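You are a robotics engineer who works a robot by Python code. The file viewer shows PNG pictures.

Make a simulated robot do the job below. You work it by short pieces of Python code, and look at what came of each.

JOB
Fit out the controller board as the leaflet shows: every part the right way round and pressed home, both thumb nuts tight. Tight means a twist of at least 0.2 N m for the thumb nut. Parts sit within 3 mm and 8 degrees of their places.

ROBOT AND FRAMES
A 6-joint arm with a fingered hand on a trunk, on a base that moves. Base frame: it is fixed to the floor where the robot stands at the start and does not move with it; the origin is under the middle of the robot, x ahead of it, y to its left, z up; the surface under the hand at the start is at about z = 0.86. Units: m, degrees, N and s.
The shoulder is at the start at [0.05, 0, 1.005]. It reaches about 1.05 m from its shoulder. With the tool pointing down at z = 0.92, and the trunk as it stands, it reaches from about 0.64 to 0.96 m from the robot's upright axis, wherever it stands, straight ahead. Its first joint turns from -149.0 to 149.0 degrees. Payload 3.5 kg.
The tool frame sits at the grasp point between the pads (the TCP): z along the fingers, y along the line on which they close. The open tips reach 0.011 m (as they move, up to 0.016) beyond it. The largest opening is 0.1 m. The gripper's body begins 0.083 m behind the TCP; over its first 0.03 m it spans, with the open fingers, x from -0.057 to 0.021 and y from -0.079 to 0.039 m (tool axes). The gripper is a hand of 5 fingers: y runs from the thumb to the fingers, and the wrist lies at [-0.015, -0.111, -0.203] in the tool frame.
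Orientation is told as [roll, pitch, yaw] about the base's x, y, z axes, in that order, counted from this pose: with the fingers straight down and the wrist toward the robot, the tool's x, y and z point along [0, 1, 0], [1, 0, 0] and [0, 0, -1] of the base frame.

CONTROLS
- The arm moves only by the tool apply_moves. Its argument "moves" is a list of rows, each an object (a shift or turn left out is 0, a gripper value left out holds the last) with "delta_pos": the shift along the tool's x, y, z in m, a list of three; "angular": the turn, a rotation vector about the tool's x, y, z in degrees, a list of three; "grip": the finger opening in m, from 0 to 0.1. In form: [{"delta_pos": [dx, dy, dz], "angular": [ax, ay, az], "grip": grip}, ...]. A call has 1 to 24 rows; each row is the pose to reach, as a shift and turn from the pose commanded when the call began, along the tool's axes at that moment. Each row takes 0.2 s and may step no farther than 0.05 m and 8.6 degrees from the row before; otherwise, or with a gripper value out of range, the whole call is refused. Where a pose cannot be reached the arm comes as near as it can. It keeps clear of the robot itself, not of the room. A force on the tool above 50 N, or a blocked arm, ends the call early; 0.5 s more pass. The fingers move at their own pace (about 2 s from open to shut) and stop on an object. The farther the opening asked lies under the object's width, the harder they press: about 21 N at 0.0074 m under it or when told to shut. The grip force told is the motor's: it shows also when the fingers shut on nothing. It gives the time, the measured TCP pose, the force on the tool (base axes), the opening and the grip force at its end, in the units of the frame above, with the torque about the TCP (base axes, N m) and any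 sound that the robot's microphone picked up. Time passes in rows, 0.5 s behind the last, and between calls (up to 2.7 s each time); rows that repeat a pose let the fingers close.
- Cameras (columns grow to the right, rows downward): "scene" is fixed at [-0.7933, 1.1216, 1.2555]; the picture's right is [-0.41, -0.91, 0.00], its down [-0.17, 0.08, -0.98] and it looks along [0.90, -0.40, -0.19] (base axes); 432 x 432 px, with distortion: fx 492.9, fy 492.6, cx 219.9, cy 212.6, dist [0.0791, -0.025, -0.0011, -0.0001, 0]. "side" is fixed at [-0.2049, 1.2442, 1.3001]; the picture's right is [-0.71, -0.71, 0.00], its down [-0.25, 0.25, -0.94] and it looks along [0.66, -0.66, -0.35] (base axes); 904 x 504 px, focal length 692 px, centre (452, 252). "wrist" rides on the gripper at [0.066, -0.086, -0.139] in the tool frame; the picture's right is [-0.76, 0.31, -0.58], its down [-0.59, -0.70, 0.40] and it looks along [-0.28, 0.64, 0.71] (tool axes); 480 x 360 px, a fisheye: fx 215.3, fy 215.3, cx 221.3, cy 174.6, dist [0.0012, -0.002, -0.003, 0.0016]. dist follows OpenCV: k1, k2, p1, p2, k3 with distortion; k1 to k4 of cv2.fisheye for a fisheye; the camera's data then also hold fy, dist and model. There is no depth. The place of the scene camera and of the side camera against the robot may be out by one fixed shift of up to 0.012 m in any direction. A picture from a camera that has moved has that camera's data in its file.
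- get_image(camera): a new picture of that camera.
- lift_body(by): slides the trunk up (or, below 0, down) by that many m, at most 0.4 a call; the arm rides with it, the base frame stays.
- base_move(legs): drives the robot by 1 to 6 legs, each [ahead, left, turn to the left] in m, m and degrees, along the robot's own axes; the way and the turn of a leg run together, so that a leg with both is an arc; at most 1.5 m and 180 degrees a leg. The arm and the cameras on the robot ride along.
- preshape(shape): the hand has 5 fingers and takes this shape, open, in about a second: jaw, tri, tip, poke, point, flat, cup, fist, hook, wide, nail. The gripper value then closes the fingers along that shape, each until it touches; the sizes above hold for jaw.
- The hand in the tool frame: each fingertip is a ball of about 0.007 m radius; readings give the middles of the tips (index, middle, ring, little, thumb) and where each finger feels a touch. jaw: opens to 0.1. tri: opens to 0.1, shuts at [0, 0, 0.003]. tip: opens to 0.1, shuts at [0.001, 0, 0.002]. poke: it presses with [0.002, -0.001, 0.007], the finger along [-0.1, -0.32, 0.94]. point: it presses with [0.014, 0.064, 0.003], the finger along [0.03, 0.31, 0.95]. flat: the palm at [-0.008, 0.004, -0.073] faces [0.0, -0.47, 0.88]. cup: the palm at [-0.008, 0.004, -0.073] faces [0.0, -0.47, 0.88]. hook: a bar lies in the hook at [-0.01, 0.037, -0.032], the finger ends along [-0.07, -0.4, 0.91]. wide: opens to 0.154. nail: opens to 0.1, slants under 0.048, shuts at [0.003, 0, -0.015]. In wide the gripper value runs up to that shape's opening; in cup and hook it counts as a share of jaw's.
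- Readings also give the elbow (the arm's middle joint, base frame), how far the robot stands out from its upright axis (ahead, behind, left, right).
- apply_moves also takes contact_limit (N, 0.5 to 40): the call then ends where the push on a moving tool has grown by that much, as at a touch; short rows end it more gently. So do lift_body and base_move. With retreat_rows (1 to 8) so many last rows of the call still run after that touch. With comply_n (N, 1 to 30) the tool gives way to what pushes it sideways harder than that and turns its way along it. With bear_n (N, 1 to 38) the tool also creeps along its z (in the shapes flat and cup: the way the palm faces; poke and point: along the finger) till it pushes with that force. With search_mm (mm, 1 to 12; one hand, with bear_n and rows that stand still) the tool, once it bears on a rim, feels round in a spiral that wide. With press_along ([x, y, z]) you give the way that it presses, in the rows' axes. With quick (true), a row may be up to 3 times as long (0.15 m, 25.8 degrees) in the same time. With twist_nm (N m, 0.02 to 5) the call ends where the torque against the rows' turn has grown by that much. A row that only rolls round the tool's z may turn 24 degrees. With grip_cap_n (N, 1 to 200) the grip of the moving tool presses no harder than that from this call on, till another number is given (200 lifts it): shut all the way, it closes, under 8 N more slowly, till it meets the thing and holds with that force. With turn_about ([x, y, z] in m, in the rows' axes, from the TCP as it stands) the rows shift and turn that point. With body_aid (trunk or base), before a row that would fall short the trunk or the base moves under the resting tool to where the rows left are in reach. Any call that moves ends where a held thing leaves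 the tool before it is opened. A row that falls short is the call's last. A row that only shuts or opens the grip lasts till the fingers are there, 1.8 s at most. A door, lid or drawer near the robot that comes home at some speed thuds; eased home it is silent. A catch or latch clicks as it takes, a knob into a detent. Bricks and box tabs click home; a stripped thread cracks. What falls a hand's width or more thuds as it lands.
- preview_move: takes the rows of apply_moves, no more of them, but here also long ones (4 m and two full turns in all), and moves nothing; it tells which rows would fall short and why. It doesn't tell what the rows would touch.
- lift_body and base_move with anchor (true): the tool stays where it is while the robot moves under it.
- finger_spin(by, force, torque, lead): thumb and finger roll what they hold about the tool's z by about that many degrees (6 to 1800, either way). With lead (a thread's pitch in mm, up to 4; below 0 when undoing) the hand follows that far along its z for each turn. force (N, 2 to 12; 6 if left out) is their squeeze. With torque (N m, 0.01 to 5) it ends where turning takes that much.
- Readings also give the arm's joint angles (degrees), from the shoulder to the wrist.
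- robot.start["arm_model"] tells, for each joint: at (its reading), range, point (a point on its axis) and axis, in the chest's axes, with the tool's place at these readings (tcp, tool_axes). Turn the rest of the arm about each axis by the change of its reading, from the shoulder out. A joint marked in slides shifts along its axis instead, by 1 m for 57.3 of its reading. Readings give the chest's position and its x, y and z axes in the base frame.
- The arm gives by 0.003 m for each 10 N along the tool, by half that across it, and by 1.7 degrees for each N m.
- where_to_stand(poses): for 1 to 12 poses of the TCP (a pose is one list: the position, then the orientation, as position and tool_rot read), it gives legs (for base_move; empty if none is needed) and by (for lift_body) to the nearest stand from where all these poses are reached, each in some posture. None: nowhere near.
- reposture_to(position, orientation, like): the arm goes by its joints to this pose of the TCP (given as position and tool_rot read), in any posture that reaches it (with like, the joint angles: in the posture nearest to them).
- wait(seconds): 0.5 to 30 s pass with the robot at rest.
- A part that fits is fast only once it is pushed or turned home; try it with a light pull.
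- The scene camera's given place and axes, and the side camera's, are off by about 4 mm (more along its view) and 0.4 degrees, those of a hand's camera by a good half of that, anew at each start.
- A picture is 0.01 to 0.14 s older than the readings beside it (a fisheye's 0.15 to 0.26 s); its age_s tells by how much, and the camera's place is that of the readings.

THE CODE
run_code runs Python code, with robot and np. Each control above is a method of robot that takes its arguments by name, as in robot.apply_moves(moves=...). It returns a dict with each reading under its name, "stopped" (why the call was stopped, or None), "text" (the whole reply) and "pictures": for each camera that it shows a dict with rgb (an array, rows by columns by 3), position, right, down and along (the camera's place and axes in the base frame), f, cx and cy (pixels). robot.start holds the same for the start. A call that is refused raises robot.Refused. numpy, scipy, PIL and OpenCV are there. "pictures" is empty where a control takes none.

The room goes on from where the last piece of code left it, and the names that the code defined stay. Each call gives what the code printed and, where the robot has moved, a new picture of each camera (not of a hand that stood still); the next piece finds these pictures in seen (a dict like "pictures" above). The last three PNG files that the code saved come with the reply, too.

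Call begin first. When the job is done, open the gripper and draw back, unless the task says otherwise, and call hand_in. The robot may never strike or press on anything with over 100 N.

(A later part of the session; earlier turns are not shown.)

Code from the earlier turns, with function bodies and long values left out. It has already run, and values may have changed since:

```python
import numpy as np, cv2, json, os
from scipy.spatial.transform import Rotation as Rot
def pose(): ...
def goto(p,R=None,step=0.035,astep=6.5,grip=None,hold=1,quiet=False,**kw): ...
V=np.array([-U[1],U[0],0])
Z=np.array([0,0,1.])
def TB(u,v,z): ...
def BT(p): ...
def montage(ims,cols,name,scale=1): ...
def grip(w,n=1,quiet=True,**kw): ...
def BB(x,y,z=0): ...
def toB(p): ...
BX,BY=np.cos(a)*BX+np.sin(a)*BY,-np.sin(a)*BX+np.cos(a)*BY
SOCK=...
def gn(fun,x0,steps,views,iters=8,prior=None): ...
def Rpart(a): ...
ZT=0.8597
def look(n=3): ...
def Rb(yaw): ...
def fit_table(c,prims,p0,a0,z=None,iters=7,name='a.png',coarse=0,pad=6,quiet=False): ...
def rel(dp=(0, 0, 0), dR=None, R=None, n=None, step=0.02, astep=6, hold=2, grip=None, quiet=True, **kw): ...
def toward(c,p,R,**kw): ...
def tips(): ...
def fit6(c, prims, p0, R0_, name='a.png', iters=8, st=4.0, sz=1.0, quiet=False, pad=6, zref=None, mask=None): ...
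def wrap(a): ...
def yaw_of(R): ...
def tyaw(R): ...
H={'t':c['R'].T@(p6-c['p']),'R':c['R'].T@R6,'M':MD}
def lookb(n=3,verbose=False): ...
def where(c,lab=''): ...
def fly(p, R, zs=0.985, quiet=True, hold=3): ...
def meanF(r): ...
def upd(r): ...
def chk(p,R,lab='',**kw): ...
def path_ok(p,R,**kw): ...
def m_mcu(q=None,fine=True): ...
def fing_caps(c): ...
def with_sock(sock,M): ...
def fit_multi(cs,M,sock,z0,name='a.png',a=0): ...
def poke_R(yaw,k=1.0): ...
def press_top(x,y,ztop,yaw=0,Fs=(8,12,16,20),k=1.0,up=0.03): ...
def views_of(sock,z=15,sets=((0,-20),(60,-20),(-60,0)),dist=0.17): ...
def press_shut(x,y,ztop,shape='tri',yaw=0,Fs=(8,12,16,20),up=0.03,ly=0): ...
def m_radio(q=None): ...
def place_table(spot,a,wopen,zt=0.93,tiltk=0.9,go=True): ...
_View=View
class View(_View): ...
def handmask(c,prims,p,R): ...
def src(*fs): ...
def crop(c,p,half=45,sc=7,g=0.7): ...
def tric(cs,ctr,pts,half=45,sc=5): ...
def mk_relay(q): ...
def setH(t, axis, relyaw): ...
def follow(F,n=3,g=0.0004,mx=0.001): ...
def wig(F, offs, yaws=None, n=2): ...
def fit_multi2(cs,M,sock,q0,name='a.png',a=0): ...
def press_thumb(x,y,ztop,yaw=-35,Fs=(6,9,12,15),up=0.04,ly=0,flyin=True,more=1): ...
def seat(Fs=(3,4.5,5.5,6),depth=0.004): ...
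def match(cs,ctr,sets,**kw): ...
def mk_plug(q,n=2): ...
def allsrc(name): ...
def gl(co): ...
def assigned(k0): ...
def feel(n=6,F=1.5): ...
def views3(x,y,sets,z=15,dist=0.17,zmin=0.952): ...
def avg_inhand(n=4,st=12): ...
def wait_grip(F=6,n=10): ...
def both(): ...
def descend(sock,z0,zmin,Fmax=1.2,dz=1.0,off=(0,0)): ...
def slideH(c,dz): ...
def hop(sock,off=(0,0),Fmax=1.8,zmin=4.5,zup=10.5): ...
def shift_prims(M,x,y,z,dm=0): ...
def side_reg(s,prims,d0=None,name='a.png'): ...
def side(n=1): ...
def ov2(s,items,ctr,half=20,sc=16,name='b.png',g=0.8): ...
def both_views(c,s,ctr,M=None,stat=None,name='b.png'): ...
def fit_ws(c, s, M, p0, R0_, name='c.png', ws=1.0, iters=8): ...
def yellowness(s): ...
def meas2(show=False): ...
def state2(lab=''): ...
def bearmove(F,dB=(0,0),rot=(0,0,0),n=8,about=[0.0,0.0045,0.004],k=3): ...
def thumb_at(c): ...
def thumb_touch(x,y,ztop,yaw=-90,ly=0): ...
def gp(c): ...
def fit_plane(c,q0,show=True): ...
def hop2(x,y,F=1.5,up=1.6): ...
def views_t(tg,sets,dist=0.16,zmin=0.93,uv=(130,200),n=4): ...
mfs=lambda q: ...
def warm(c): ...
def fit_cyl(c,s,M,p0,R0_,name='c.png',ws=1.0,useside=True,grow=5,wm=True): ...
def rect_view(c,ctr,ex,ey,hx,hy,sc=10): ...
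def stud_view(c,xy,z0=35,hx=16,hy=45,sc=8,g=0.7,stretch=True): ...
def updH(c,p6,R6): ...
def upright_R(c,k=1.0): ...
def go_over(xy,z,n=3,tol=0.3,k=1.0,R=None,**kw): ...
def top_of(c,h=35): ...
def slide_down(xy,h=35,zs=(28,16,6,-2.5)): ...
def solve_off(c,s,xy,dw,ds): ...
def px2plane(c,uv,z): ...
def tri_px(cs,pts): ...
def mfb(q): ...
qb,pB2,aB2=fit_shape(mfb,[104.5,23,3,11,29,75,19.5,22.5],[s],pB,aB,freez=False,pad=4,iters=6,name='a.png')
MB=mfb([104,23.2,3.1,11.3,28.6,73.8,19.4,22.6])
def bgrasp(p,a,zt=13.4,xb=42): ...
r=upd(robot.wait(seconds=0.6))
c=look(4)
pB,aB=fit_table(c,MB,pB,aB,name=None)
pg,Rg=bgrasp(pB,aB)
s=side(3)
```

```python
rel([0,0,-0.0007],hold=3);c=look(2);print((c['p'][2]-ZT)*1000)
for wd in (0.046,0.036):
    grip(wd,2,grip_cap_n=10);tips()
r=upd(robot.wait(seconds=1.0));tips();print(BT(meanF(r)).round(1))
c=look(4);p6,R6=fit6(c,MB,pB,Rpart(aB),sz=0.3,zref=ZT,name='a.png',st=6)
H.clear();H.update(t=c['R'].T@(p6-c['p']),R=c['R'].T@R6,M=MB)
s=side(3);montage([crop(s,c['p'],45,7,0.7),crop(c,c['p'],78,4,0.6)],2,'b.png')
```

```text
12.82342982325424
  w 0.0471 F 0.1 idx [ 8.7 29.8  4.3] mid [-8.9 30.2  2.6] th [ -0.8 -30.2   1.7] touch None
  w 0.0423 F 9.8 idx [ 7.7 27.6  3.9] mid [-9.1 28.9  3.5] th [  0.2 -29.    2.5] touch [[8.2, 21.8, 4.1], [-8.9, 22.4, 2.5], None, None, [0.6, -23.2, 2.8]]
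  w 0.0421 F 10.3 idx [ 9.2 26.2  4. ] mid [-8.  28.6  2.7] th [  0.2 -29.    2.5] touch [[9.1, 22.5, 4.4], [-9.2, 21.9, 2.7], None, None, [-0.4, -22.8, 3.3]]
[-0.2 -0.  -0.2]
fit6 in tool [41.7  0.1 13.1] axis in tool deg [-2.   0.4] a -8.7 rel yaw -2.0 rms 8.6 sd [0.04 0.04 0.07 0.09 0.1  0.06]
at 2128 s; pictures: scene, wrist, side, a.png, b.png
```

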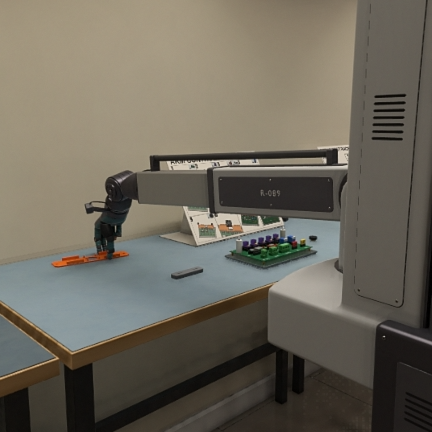

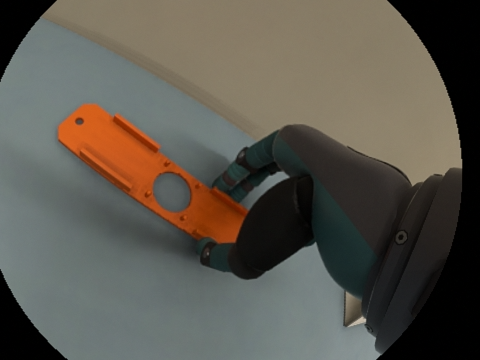

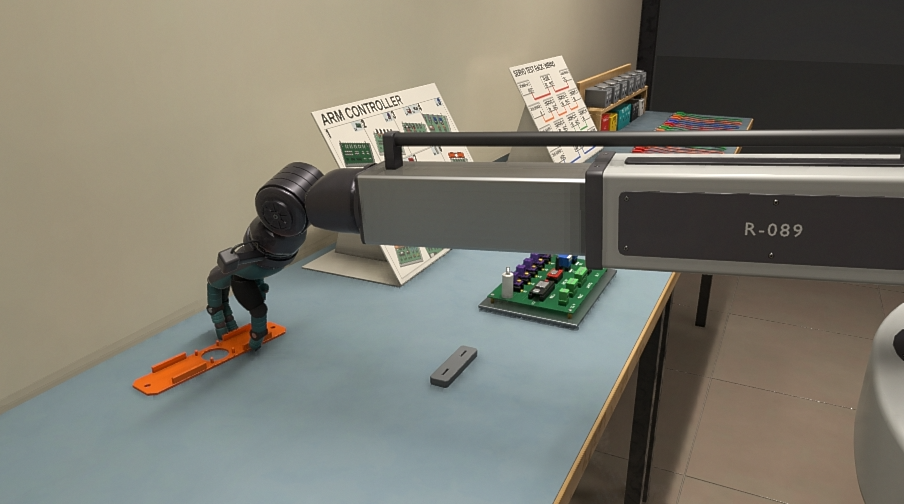

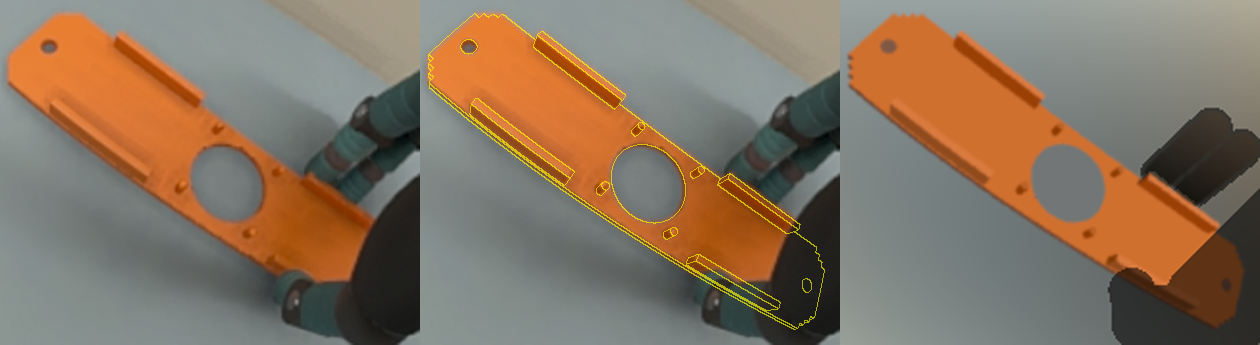

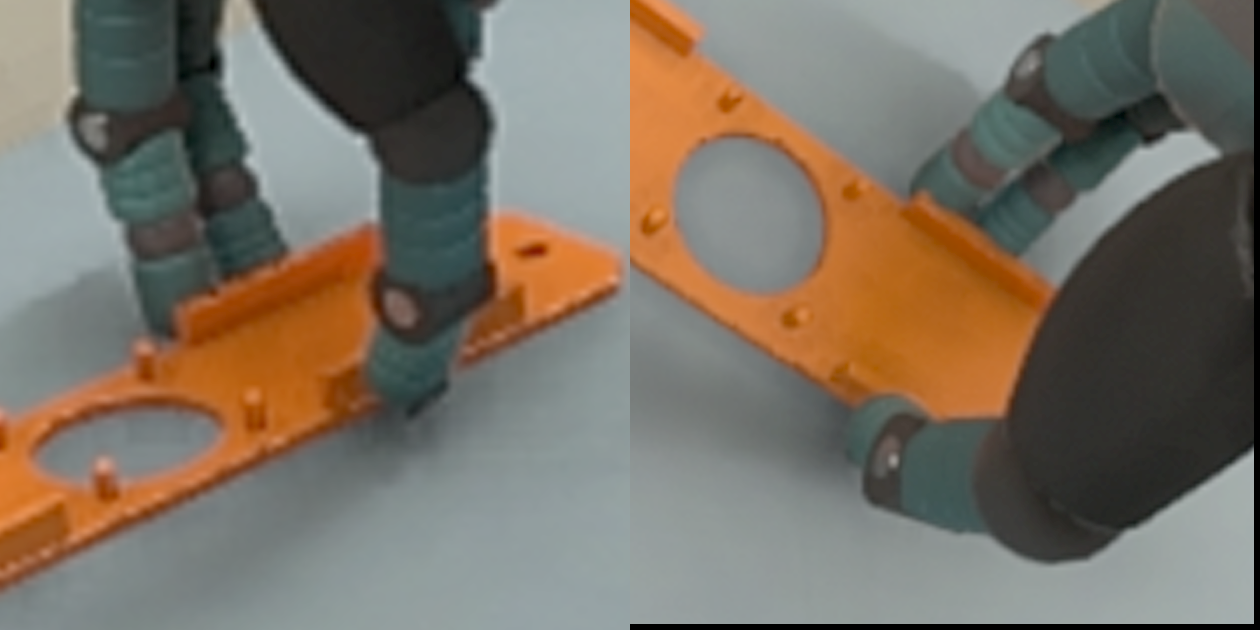

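```python
def orange(c):
    c2=dict(c);I=c['rgb'].astype(float);w=(I[...,0]-I[...,2])/(I[...,0]+I[...,2]+20)
    c2['rgb']=np.clip(60+np.repeat(w[...,None],3,2)*220,0,255).astype(np.uint8);return c2
def fit_br(c,s=None,name='c.png',smask=None,iters=6,reps=1,ws=1.0):
    M=MB;p0=c['p']+c['R']@H['t'];R0_=c['R']@H['R']
    for rep in range(reps):
        m=cv2.erode(handmask(c,M,p0,R0_),np.ones((5,5),np.uint8))
        vs=[View(c,M,p0,R0_,pad=4,ss=2,mask=m)]
        if s is not None:
            I=s['rgb'].astype(float);dark=((I[...,0]<I[...,1]+12)&(I.mean(2)<105)).astype(np.uint8)
            ms=1-cv2.dilate(dark,np.ones((3,3),np.uint8)).astype(np.float32)
            vs.append(_View(s,M,p0,R0_,3,2,ms,0.65))
        def unp(x):
            dR=Rot.from_rotvec(x[3:],degrees=True).as_matrix();return p0+x[:3]/1000,dR@R0_
        x,rms,sd=gn(lambda x:np.concatenate([w_*v.resid(M,*unp(x)) for v,w_ in zip(vs,(1,ws))]),np.zeros(6),[0.4,0.4,0.4,0.4,0.4,0.4],vs,iters)
        p0,R0_=unp(x)
    ims=[]
    for v in vs: ims+=v.show(M,p0,R0_)
    if name: montage(ims,3,name)
    updH(c,p0,R0_)
    print('bridge in tool',(H['t']*1000).round(1),'axis',np.degrees(H['R'][:2,2]).round(1),'relyaw',round(wrap(tyaw(c['R'])-yaw_of(R0_)),1),'| tilt',np.degrees([R0_[:,2]@BX,R0_[:,2]@BY]).round(1),'rms',round(rms,1))
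    return p0,R0_
rel([0,0,0.010],step=0.002,hold=3);tips()
c=look(3);s=side(3);fit_br(c,s,reps=2)
r=upd(robot.wait(seconds=5));tips();print(BT(meanF(r)).round(2))
c=look(3);s=side(3);fit_br(c,s)
montage([crop(s,c['p']+0.04*V,90,7,0.8)[330:930]],1,'b.png')
```

```text
w 0.0418 F 10.1 idx [ 9.2 26.2  4. ] mid [-9.  28.1  2.9] th [  0.2 -29.    2.5] touch [[9.0, 21.6, 4.2], [-9.1, 21.6, 3.0], None, None, [1.0, -23.0, 3.2]]
bridge in tool [41.3 -0.8 13.8] axis [ 2.4 -0.4] relyaw -1.2 | tilt [-2.6  0.1] rms 8.4
  w 0.0418 F 10.0 idx [ 9.2 26.2  4. ] mid [-8.5 27.2  3.3] th [  0.2 -29.    2.5] touch [[8.3, 22.1, 3.7], [-9.3, 21.8, 2.6], None, None, [-0.1, -23.9, 2.8]]
[ 0.03 -0.01 -0.42]
bridge in tool [41.  -1.  13.5] axis [ 2.  -0.4] relyaw -1.2 | tilt [-2.2  0. ] rms 8.2
at 2134 s; pictures: scene, wrist, side, c.png, b.png
```

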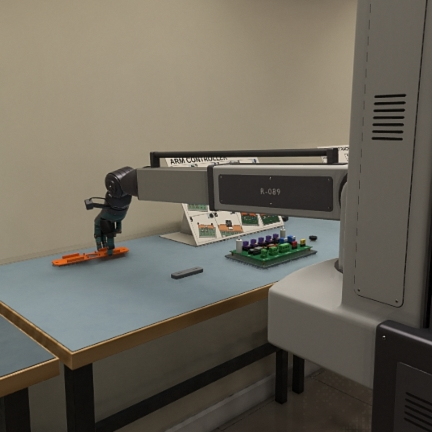

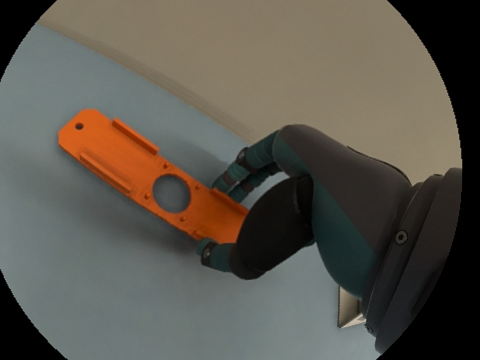

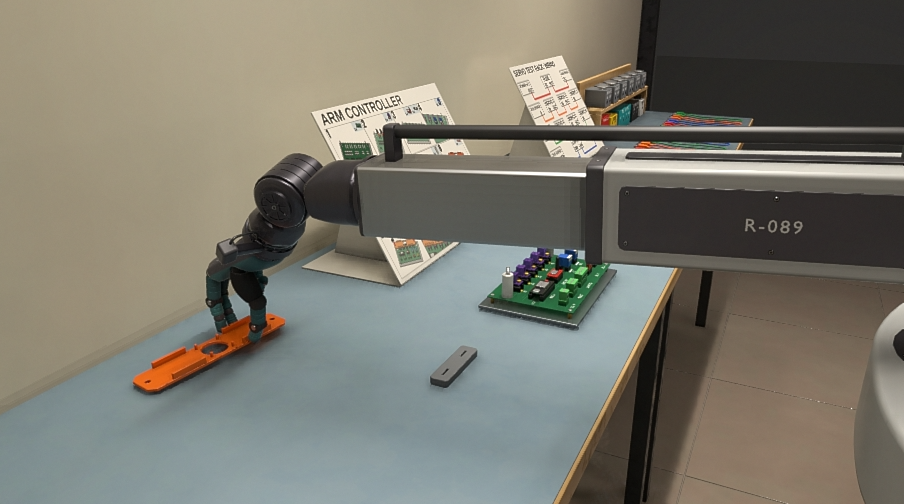

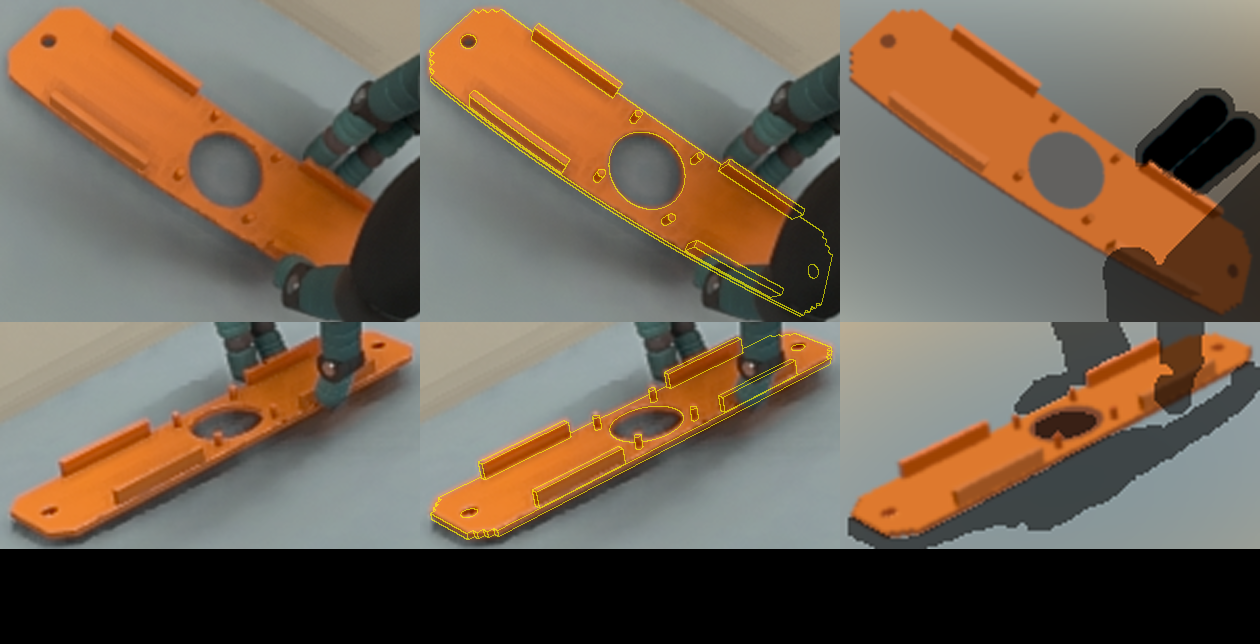

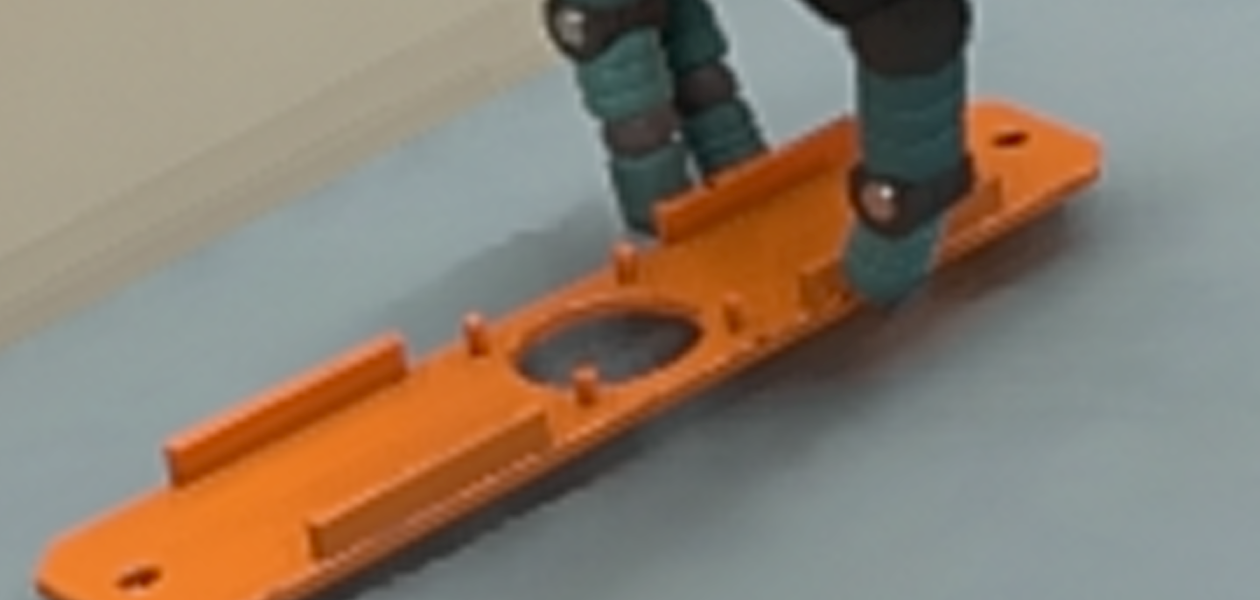

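```python
BRC=((SOCK['SL'][0]+SOCK['SR'][0])/2,38.0)
def br_pose(z,off=(0,0),tilt=0,yaw=0):
    Rt=Rot.from_rotvec(tilt*BY,degrees=True).as_matrix()@Rpart(yaw)@H['R'].T
    return BB(BRC[0]+off[0],BRC[1]+off[1],z)-Rt@H['t'],Rt
pt,Rt=br_pose(65);chk(pt,Rt,'over',w=0.045,shape='tri');chk(*br_pose(35),'down',w=0.045,shape='tri')
p0,R0__=pose()
goto(p0+0.02*Z,R0__,step=0.008,quiet=True)
goto(TB(0.60,0.60,0.91),Rt,step=0.012,astep=1.5,quiet=True,hold=2);tips()
c=look(3);fit_br(c,None,name=None)
goto(TB(BT(pt)[0],0.52,pt[2]+0.008),Rt,step=0.012,quiet=True,hold=1)
print(path_ok(pt+0.008*Z,Rt,w=0.045,shape='tri'))
goto(pt+0.008*Z,Rt,step=0.012,quiet=True,hold=3);tips()
c=lookb(4,verbose=True);s=side(4);p6,R6=fit_br(c,s);where(c)
montage([crop(s,BB(0,38,45),65,9,0.8)[200:900]],1,'b.png')
```

```text
over tcp [0.543 0.236 0.957] yaw -1 q [ 37.  94.   0.   4.  25. -66. -41.] margin 36 {'leaf': 0.165, 'wall': 0.363, 'stud': 0.048} camgap 0.103
down tcp [0.543 0.236 0.927] yaw -1 q [ 37.  91.   0.   4.  26. -63. -43.] margin 35 {'leaf': 0.151, 'wall': 0.363, 'stud': 0.0358} camgap 0.105
time_s=2139.5 position=[0.3793, 0.7624, 0.91] tool_rot=[1.5, 0.6, 17.6] wrist_force=[-0.3, 0.3, 0.4] ft_torque=[0.02, 0.04, -0.01] width=0.0415 grasp_force=10.3 joint angles=[-4.4, 88.5, 0.0, 0.3, -1.2, -52.2, 4.9] | touch: [[0.0085, 0.0218, 0.004], [-0.0086, 0.0221, 0.0028], -, -, [-0.0005, -0.0228, 0.0034]] | out of reach, approached as far as the arm can: row 19 (row 19: joint 3 at its end (1 is at the shoulder); short by 0.005 m and 0.0 degrees) | joints allow a turn about the tool's z of: [120.0, -130.0]
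Traceback (most recent call last):
  File "code263", line 8, in <module>
    goto(TB(0.60,0.60,0.91),Rt,step=0.012,astep=1.5,quiet=True,hold=2);tips()
    ~~~~^^^^^^^^^^^^^^^^^^^^^^^^^^^^^^^^^^^^^^^^^^^^^^^^^^^^^^^^^^^^^^
  File "code4", line 54, in goto
    r=upd(robot.apply_moves(moves=rows,**kw))
  File "code68", line 18, in upd
    brief(r);raise RuntimeError('out of reach')
             ^^^^^^^^^^^^^^^^^^^^^^^^^^^^^^^^^^
RuntimeError: out of reach
at 2139 s; pictures: scene, wrist, side
```

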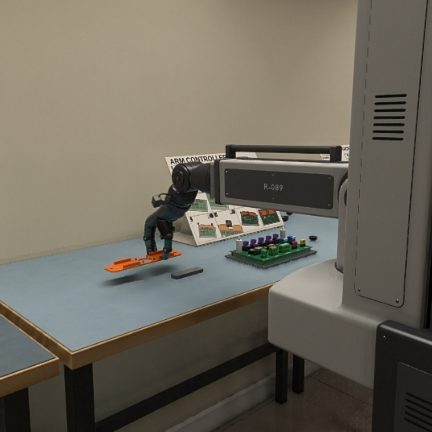

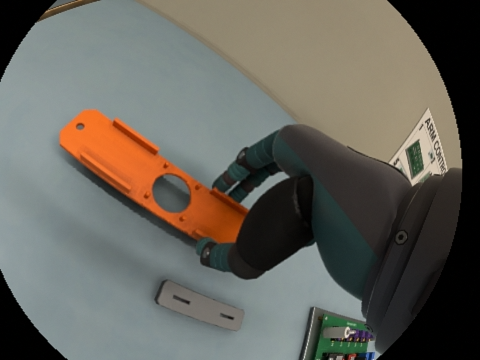

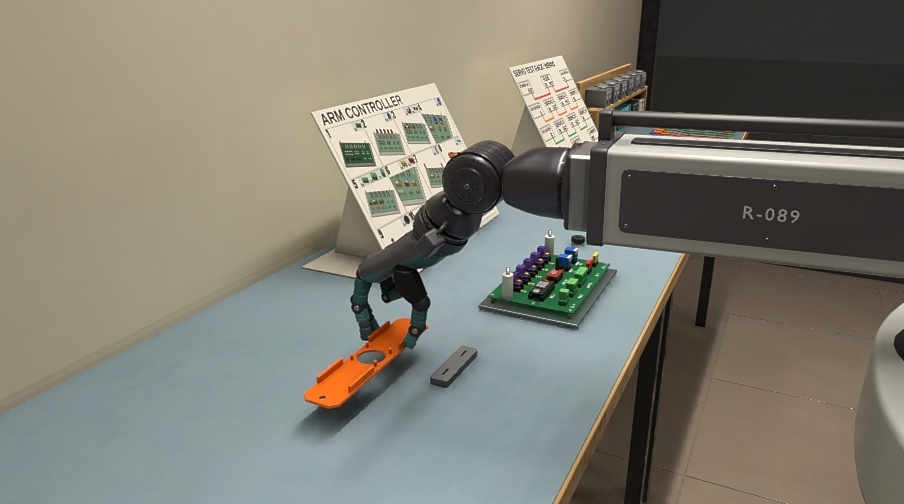

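```python
for wp in (TB(0.625,0.58,pt[2]+0.008),TB(0.615,0.42,pt[2]+0.008),pt+0.008*Z):
    ok=path_ok(wp,Rt,w=0.045,shape='tri');print(ok.round(3))
    goto(wp,Rt,step=0.012,quiet=True,hold=2)
tips()
c=lookb(4,verbose=True);s=side(4);p6,R6=fit_br(c,s);where(c)
montage([crop(s,BB(0,38,45),65,9,0.8)[200:900]],1,'b.png')
```

```text
[0.203 0.281 0.189 0.002 0.298 0.056 0.036]
[0.116 0.281 0.064 0.022 0.285 0.054 0.036]
[0.116 0.291 0.032 0.034 0.264 0.047 0.029]
  w 0.0412 F 10.1 idx [ 9.2 26.2  4. ] mid [-7.4 28.1  2.9] th [ -0.2 -28.5   1.7] touch [[8.9, 22.2, 4.1], [-8.0, 23.1, 3.3], None, None, [0.3, -23.0, 1.0]]
refine n 16 shift [ 0.17 -0.14  0.21] [-0.   -0.    0.02] med err 0.08 out []
bridge in tool [41.2 -0.5 14.3] axis [2.9 0.6] relyaw -0.9 | tilt [-1.1  1.1] rms 10.9
 part at [-1.56 37.51 69.35] a -0.6 tilt [-1.1  1.1]
at 2149 s; pictures: scene, wrist, side, c.png, b.png
```

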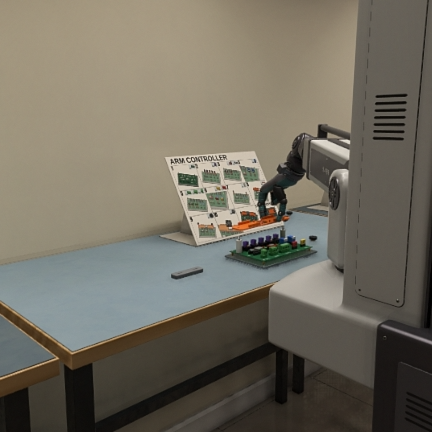

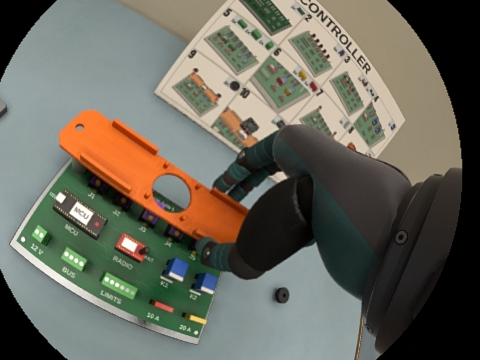

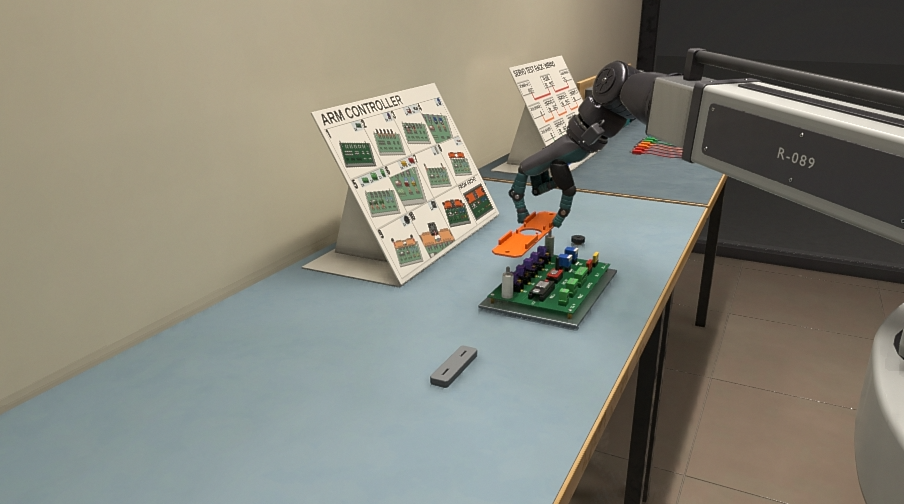

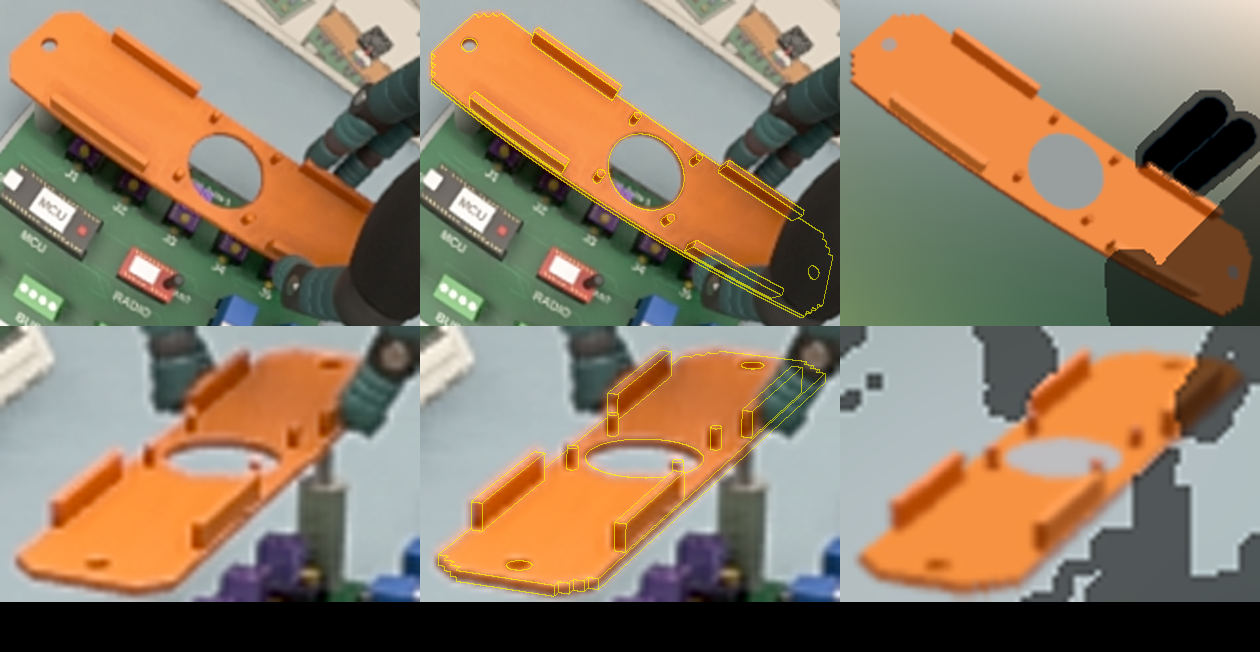

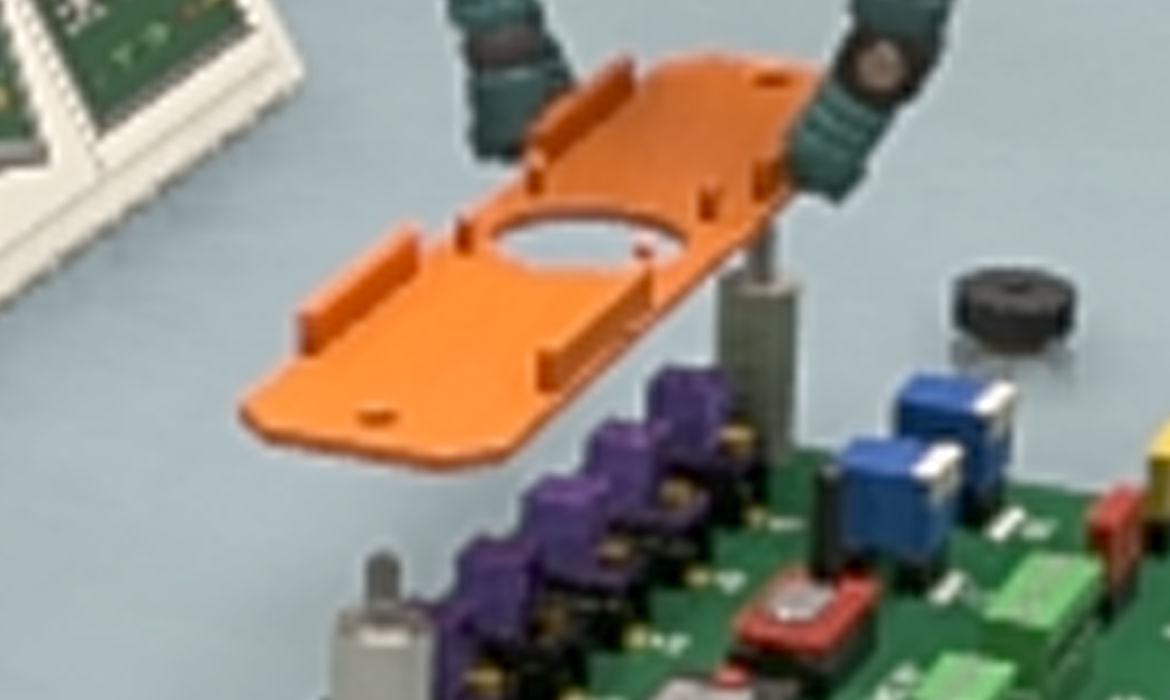

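```python
def holes(c):
    p=c['p']+c['R']@H['t'];R=c['R']@H['R']
    a,b=toB(p-R[:,0]*0.094),toB(p+R[:,0]*0.094);print(' left',(a-[*SOCK['SL'],0]).round(2),'right',(b-[*SOCK['SR'],0]).round(2));return a,b
pt,Rt=br_pose(53)
toward(c,pt,Rt,hold=3,step=0.005,contact_limit=2.5)
c=lookb(3);s=side(3);fit_br(c,s,name=None);holes(c)
pt,Rt=br_pose(51.5)
toward(c,pt,Rt,hold=3,step=0.003,contact_limit=2.5)
c=lookb(4);s=side(4);fit_br(c,s);holes(c);tips()
montage([stud_view(cc,SOCK[k],z0=50,hy=25,sc=10)[0] for cc,k in((c,'SL'),(s,'SL'),(s,'SR'))],3,'a.png')
```

```text
bridge in tool [41.2 -0.4 14.5] axis [3.1 0.2] relyaw -0.9 | tilt [-0.  -0.3] rms 11.0
 left [-0.74  0.92 53.29] right [-0.74  1.13 53.42]
bridge in tool [41.2 -0.4 14.6] axis [3.1 0.1] relyaw -0.9 | tilt [-0.1 -0.4] rms 10.9
 left [-0.03 -0.16 50.67] right [-0.03  0.2  50.94]
  w 0.0412 F 10.3 idx [ 9.2 26.2  4. ] mid [-7.4 28.1  2.9] th [ -0.2 -28.5   1.7] touch [[8.7, 21.8, 3.5], [-8.1, 22.9, 3.2], None, None, [0.1, -22.9, 1.9]]
at 2152 s; pictures: scene, wrist, side, c.png, a.png
```

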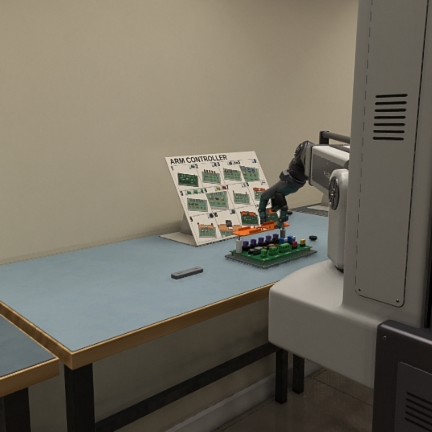

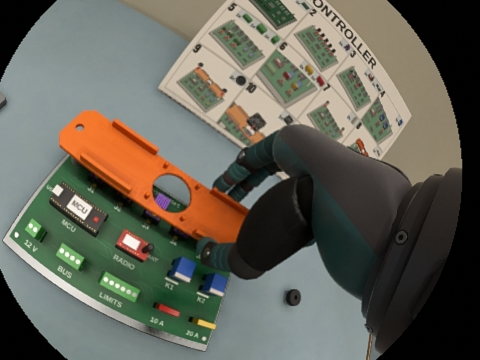

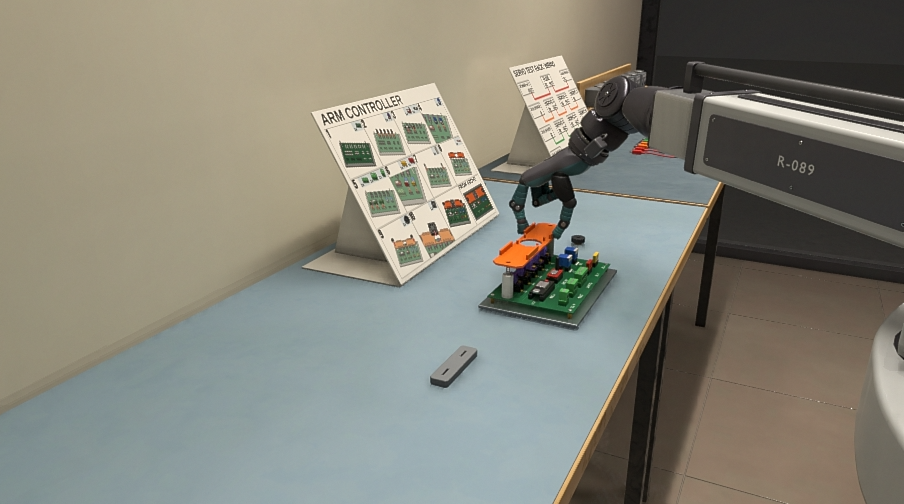

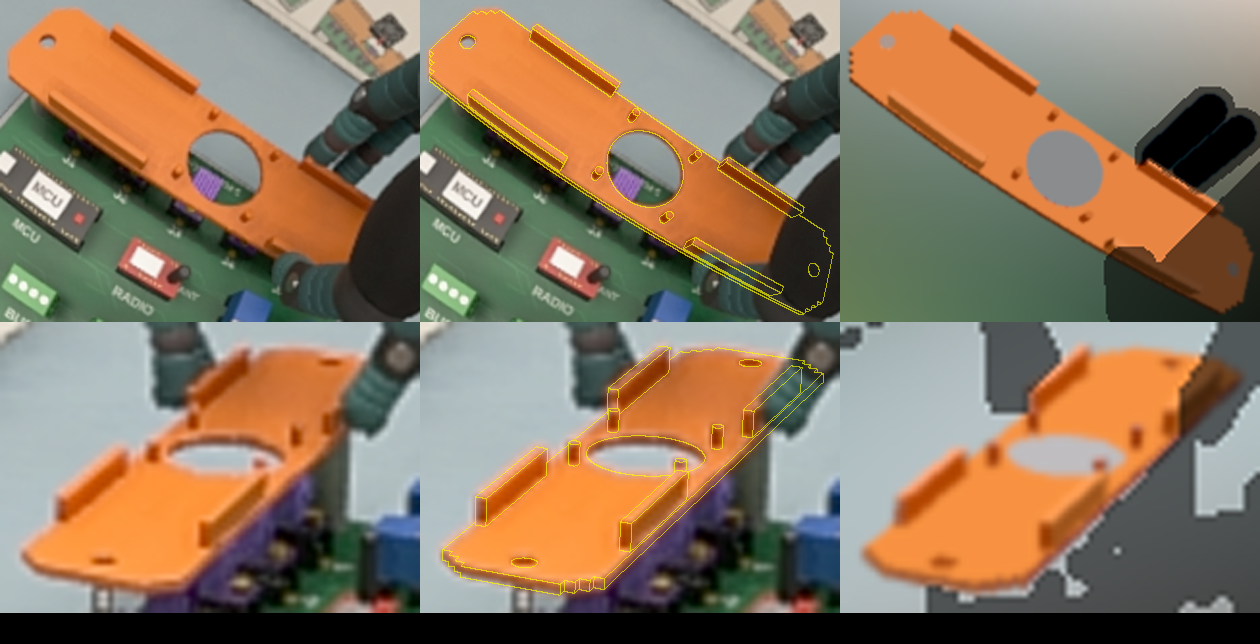

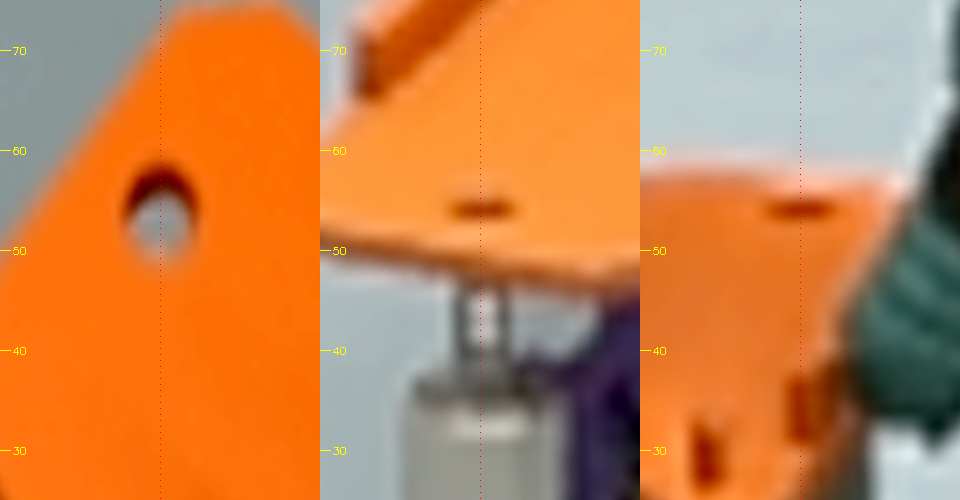

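```python
r=rel([0,0,-0.008],step=0.0008,hold=2,contact_limit=2)
r=upd(robot.wait(seconds=0.6));print(BT(meanF(r)).round(1));tips()
c=lookb(4);s=side(4);fit_br(c,s);holes(c)
montage([stud_view(cc,SOCK[k],z0=45,hy=25,sc=10)[0] for cc,k in((c,'SL'),(s,'SL'),(s,'SR'))],3,'a.png')
```

```text
[ 0.2 -0.3 -0.5]
  w 0.041 F 10.4 idx [ 7.8 27.7  4. ] mid [-9.8 26.2  3.9] th [ -0.2 -28.5   1.7] touch [[8.9, 22.2, 3.9], [-9.7, 22.0, 4.7], None, None, [-0.2, -22.5, 1.9]]
bridge in tool [41.4 -0.2 13.9] axis [ 1.2 -2.5] relyaw -1.0 | tilt [ 1.8 -3. ] rms 11.2
 left [-0.37  0.67 47.26] right [-0.46  1.35 41.37]
at 2155 s; pictures: scene, wrist, side, c.png, a.png
```

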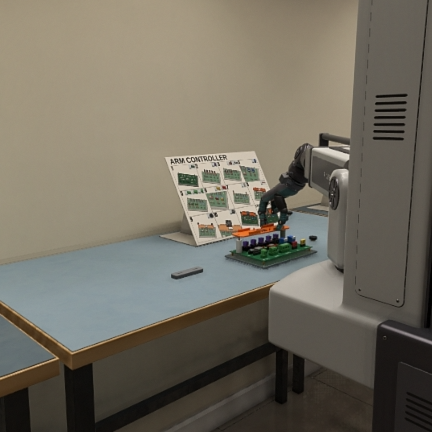

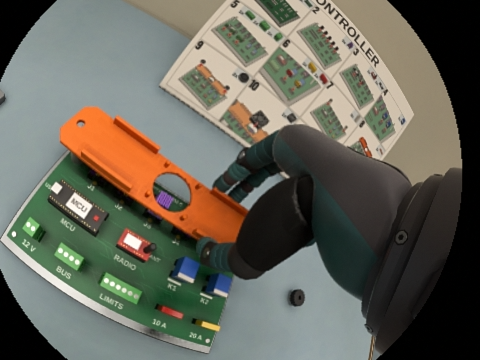

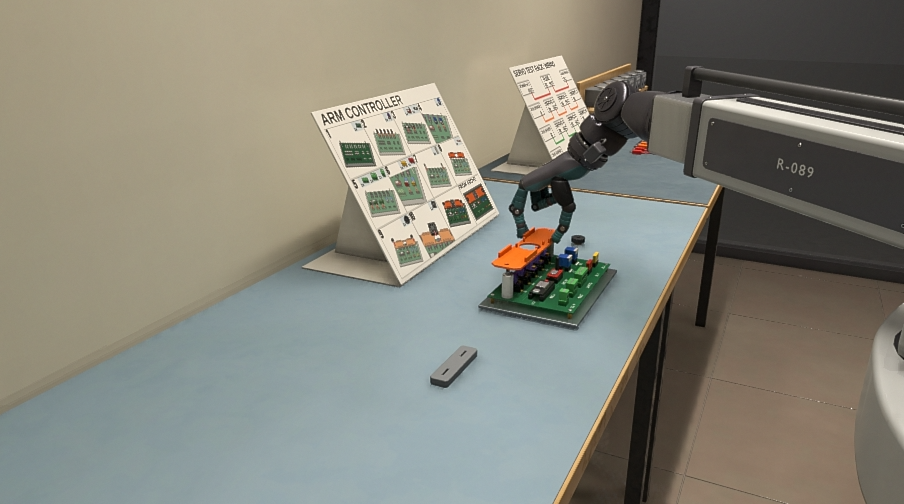

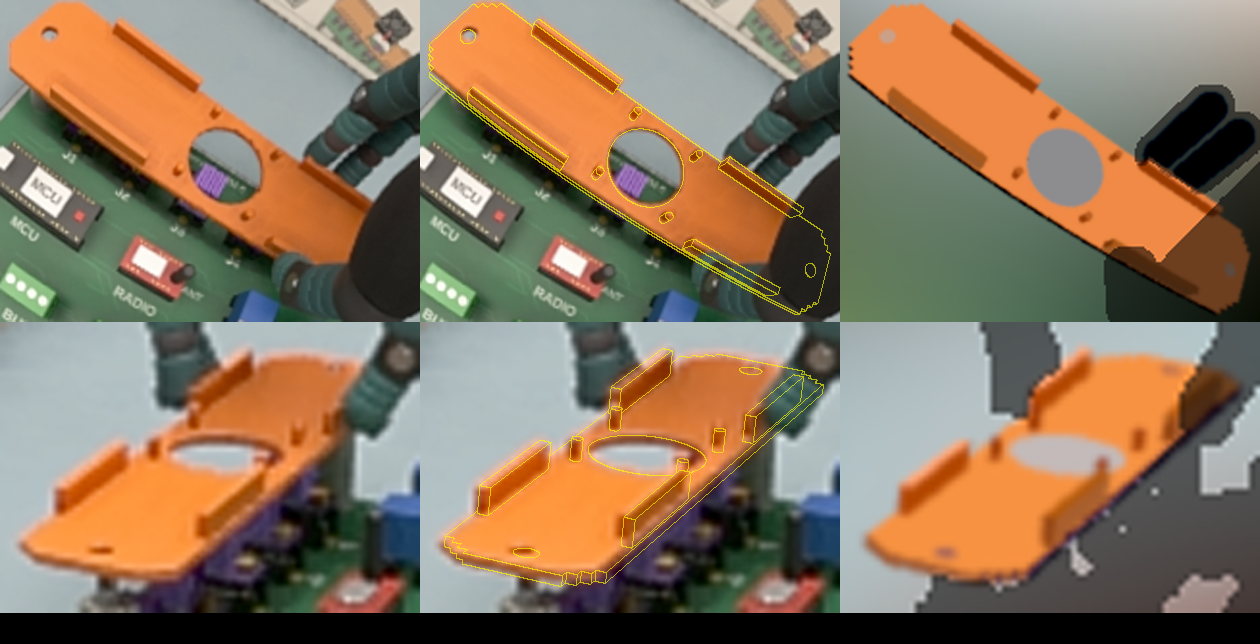

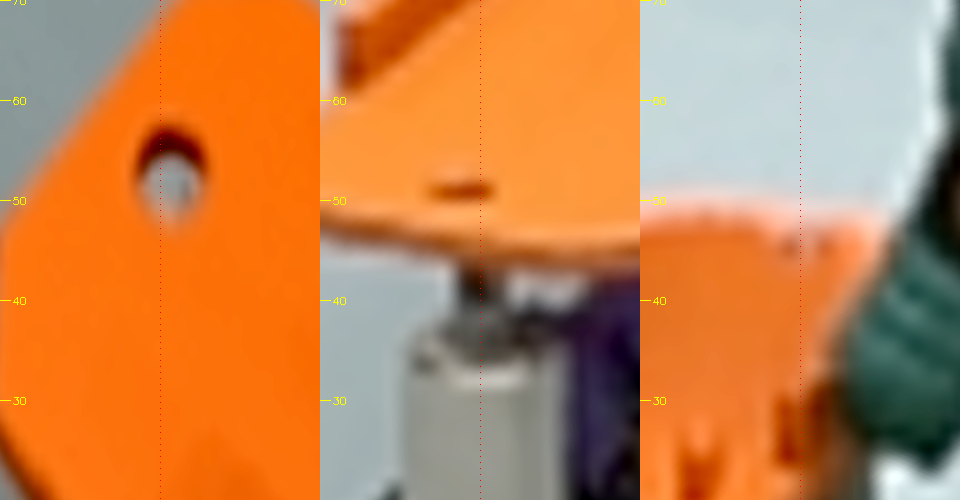

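```python
def turn_about_pt(c,P,rot,shift=(0,0,0),**kw):
    dR=Rot.from_rotvec(rot[0]*BX+rot[1]*BY+rot[2]*Z,degrees=True).as_matrix()
    pn=P+dR@(c['p']-P)+(shift[0]*BX+shift[1]*BY+shift[2]*Z)/1000
    return toward(c,pn,dR@c['R'],n=3,hold=3,**kw)
r=turn_about_pt(c,BB(*SOCK['SR'],42),(0,0,0.7),(0,-0.3,0),contact_limit=3)
r=upd(robot.wait(seconds=0.6));print(BT(meanF(r)).round(1));tips()
c=lookb(4);s=side(4);fit_br(c,s,name=None);holes(c)
montage([stud_view(cc,SOCK[k],z0=45,hy=25,sc=10)[0] for cc,k in((c,'SL'),(s,'SL'),(s,'SR'))],3,'a.png')
```

```text
[ 0.4 -0.1 -0.8]
  w 0.041 F 9.8 idx [ 7.8 27.7  4. ] mid [-9.8 26.2  3.9] th [ -0.2 -28.5   1.7] touch [[8.4, 21.4, 4.2], [-8.4, 22.4, 3.6], None, None, [0.5, -23.9, 2.0]]
bridge in tool [40.8 -0.4 14.6] axis [3.  0.3] relyaw -0.8 | tilt [ 0.  -0.2] rms 11.2
 left [-0.21 -1.13 42.96] right [-0.22  0.26 42.84]
at 2157 s; pictures: scene, wrist, side, a.png
```

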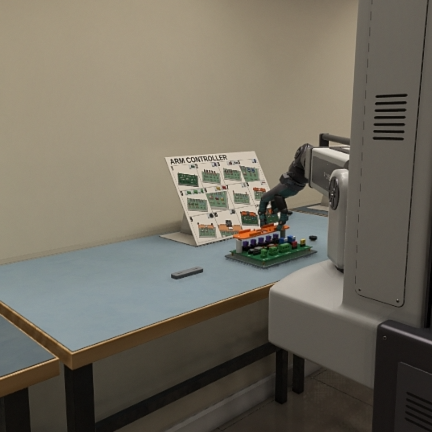

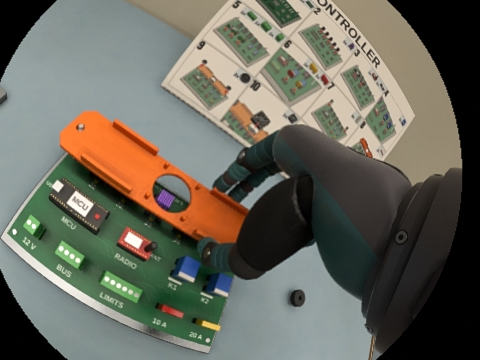

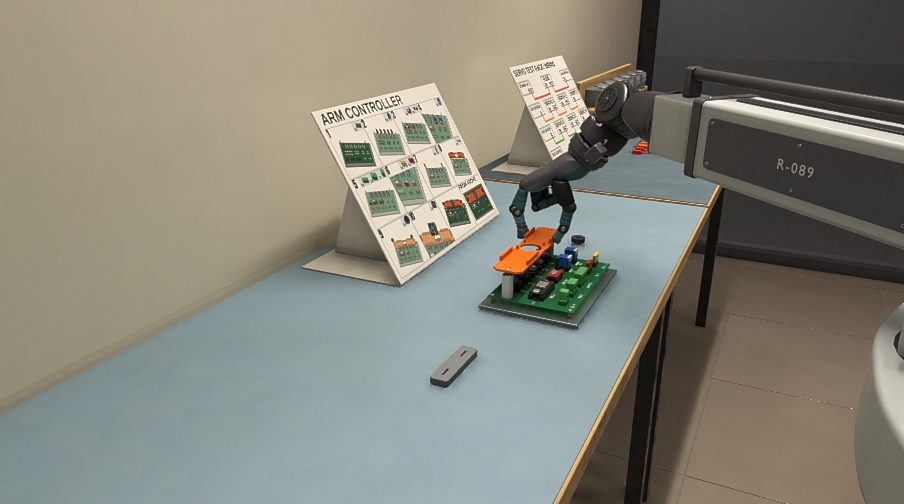

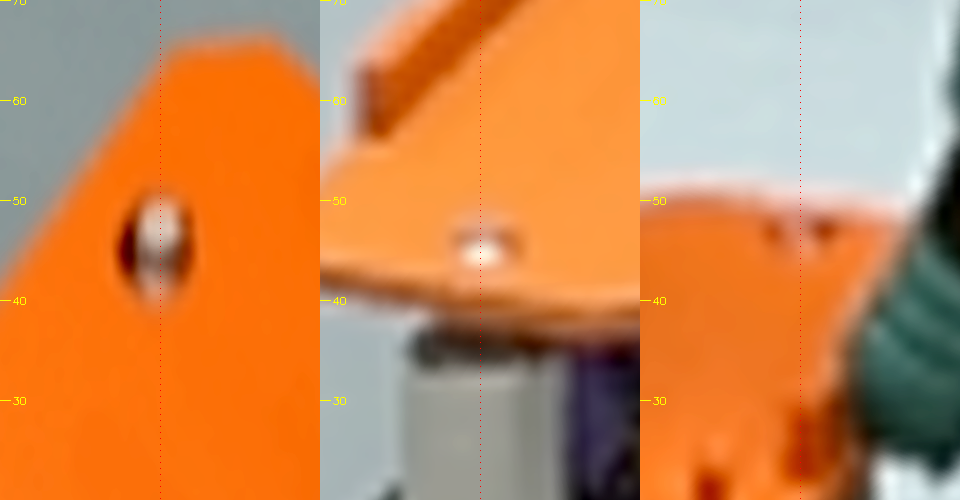

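```python
r=rel([0,0,-0.0095],step=0.0008,hold=2,contact_limit=2.5)
r=upd(robot.wait(seconds=0.6));print(BT(meanF(r)).round(1));tips()
c=lookb(4);s=side(4);fit_br(c,s,name=None);a_,b_=holes(c)
montage([stud_view(cc,SOCK[k],z0=40,hy=25,sc=10)[0] for cc,k in((c,'SL'),(s,'SL'),(s,'SR'))],3,'a.png')
```

```text
time_s=2160.2 position=[0.4399, 0.3964, 0.9281] tool_rot=[3.1, -0.3, 18.7] wrist_force=[-1.3, -0.3, 1.6] ft_torque=[-0.02, 0.0, 0.01] width=0.0413 grasp_force=9.8 joint angles=[38.0, 90.4, 0.0, 3.7, 27.8, -64.3, -44.8] STOPPED:stopped in row 13: the force on the tool changed by as much as was asked; the commanded pose now lies on the row's line, as far along as the tool got | touch: [[0.01, 0.0229, 0.0036], [-0.0084, 0.0234, 0.0042], -, -, [0.001, -0.0233, 0.0026]] | joints allow a turn about the tool's z of: [150.0, -40.0] | stopped in row 13: the force on the tool changed by as much as was asked; the commanded pose now lies on the row's line, as far along as the tool got
[-0.3  0.2  0.9]
  w 0.0413 F 10.2 idx [ 8.7 27.   4.1] mid [-9.8 26.2  3.9] th [  0.3 -28.    1.9] touch [[8.4, 22.9, 4.2], [-9.6, 23.3, 4.2], None, None, [1.2, -22.2, 1.5]]
bridge in tool [41.3 -0.2 14.3] axis [ 3.1 -0.8] relyaw -0.4 | tilt [ 0.1 -1.1] rms 11.2
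 left [ 0.13 -0.56 36.39] right [ 0.13  0.22 36.24]
at 2161 s; pictures: scene, wrist, side, a.png
```

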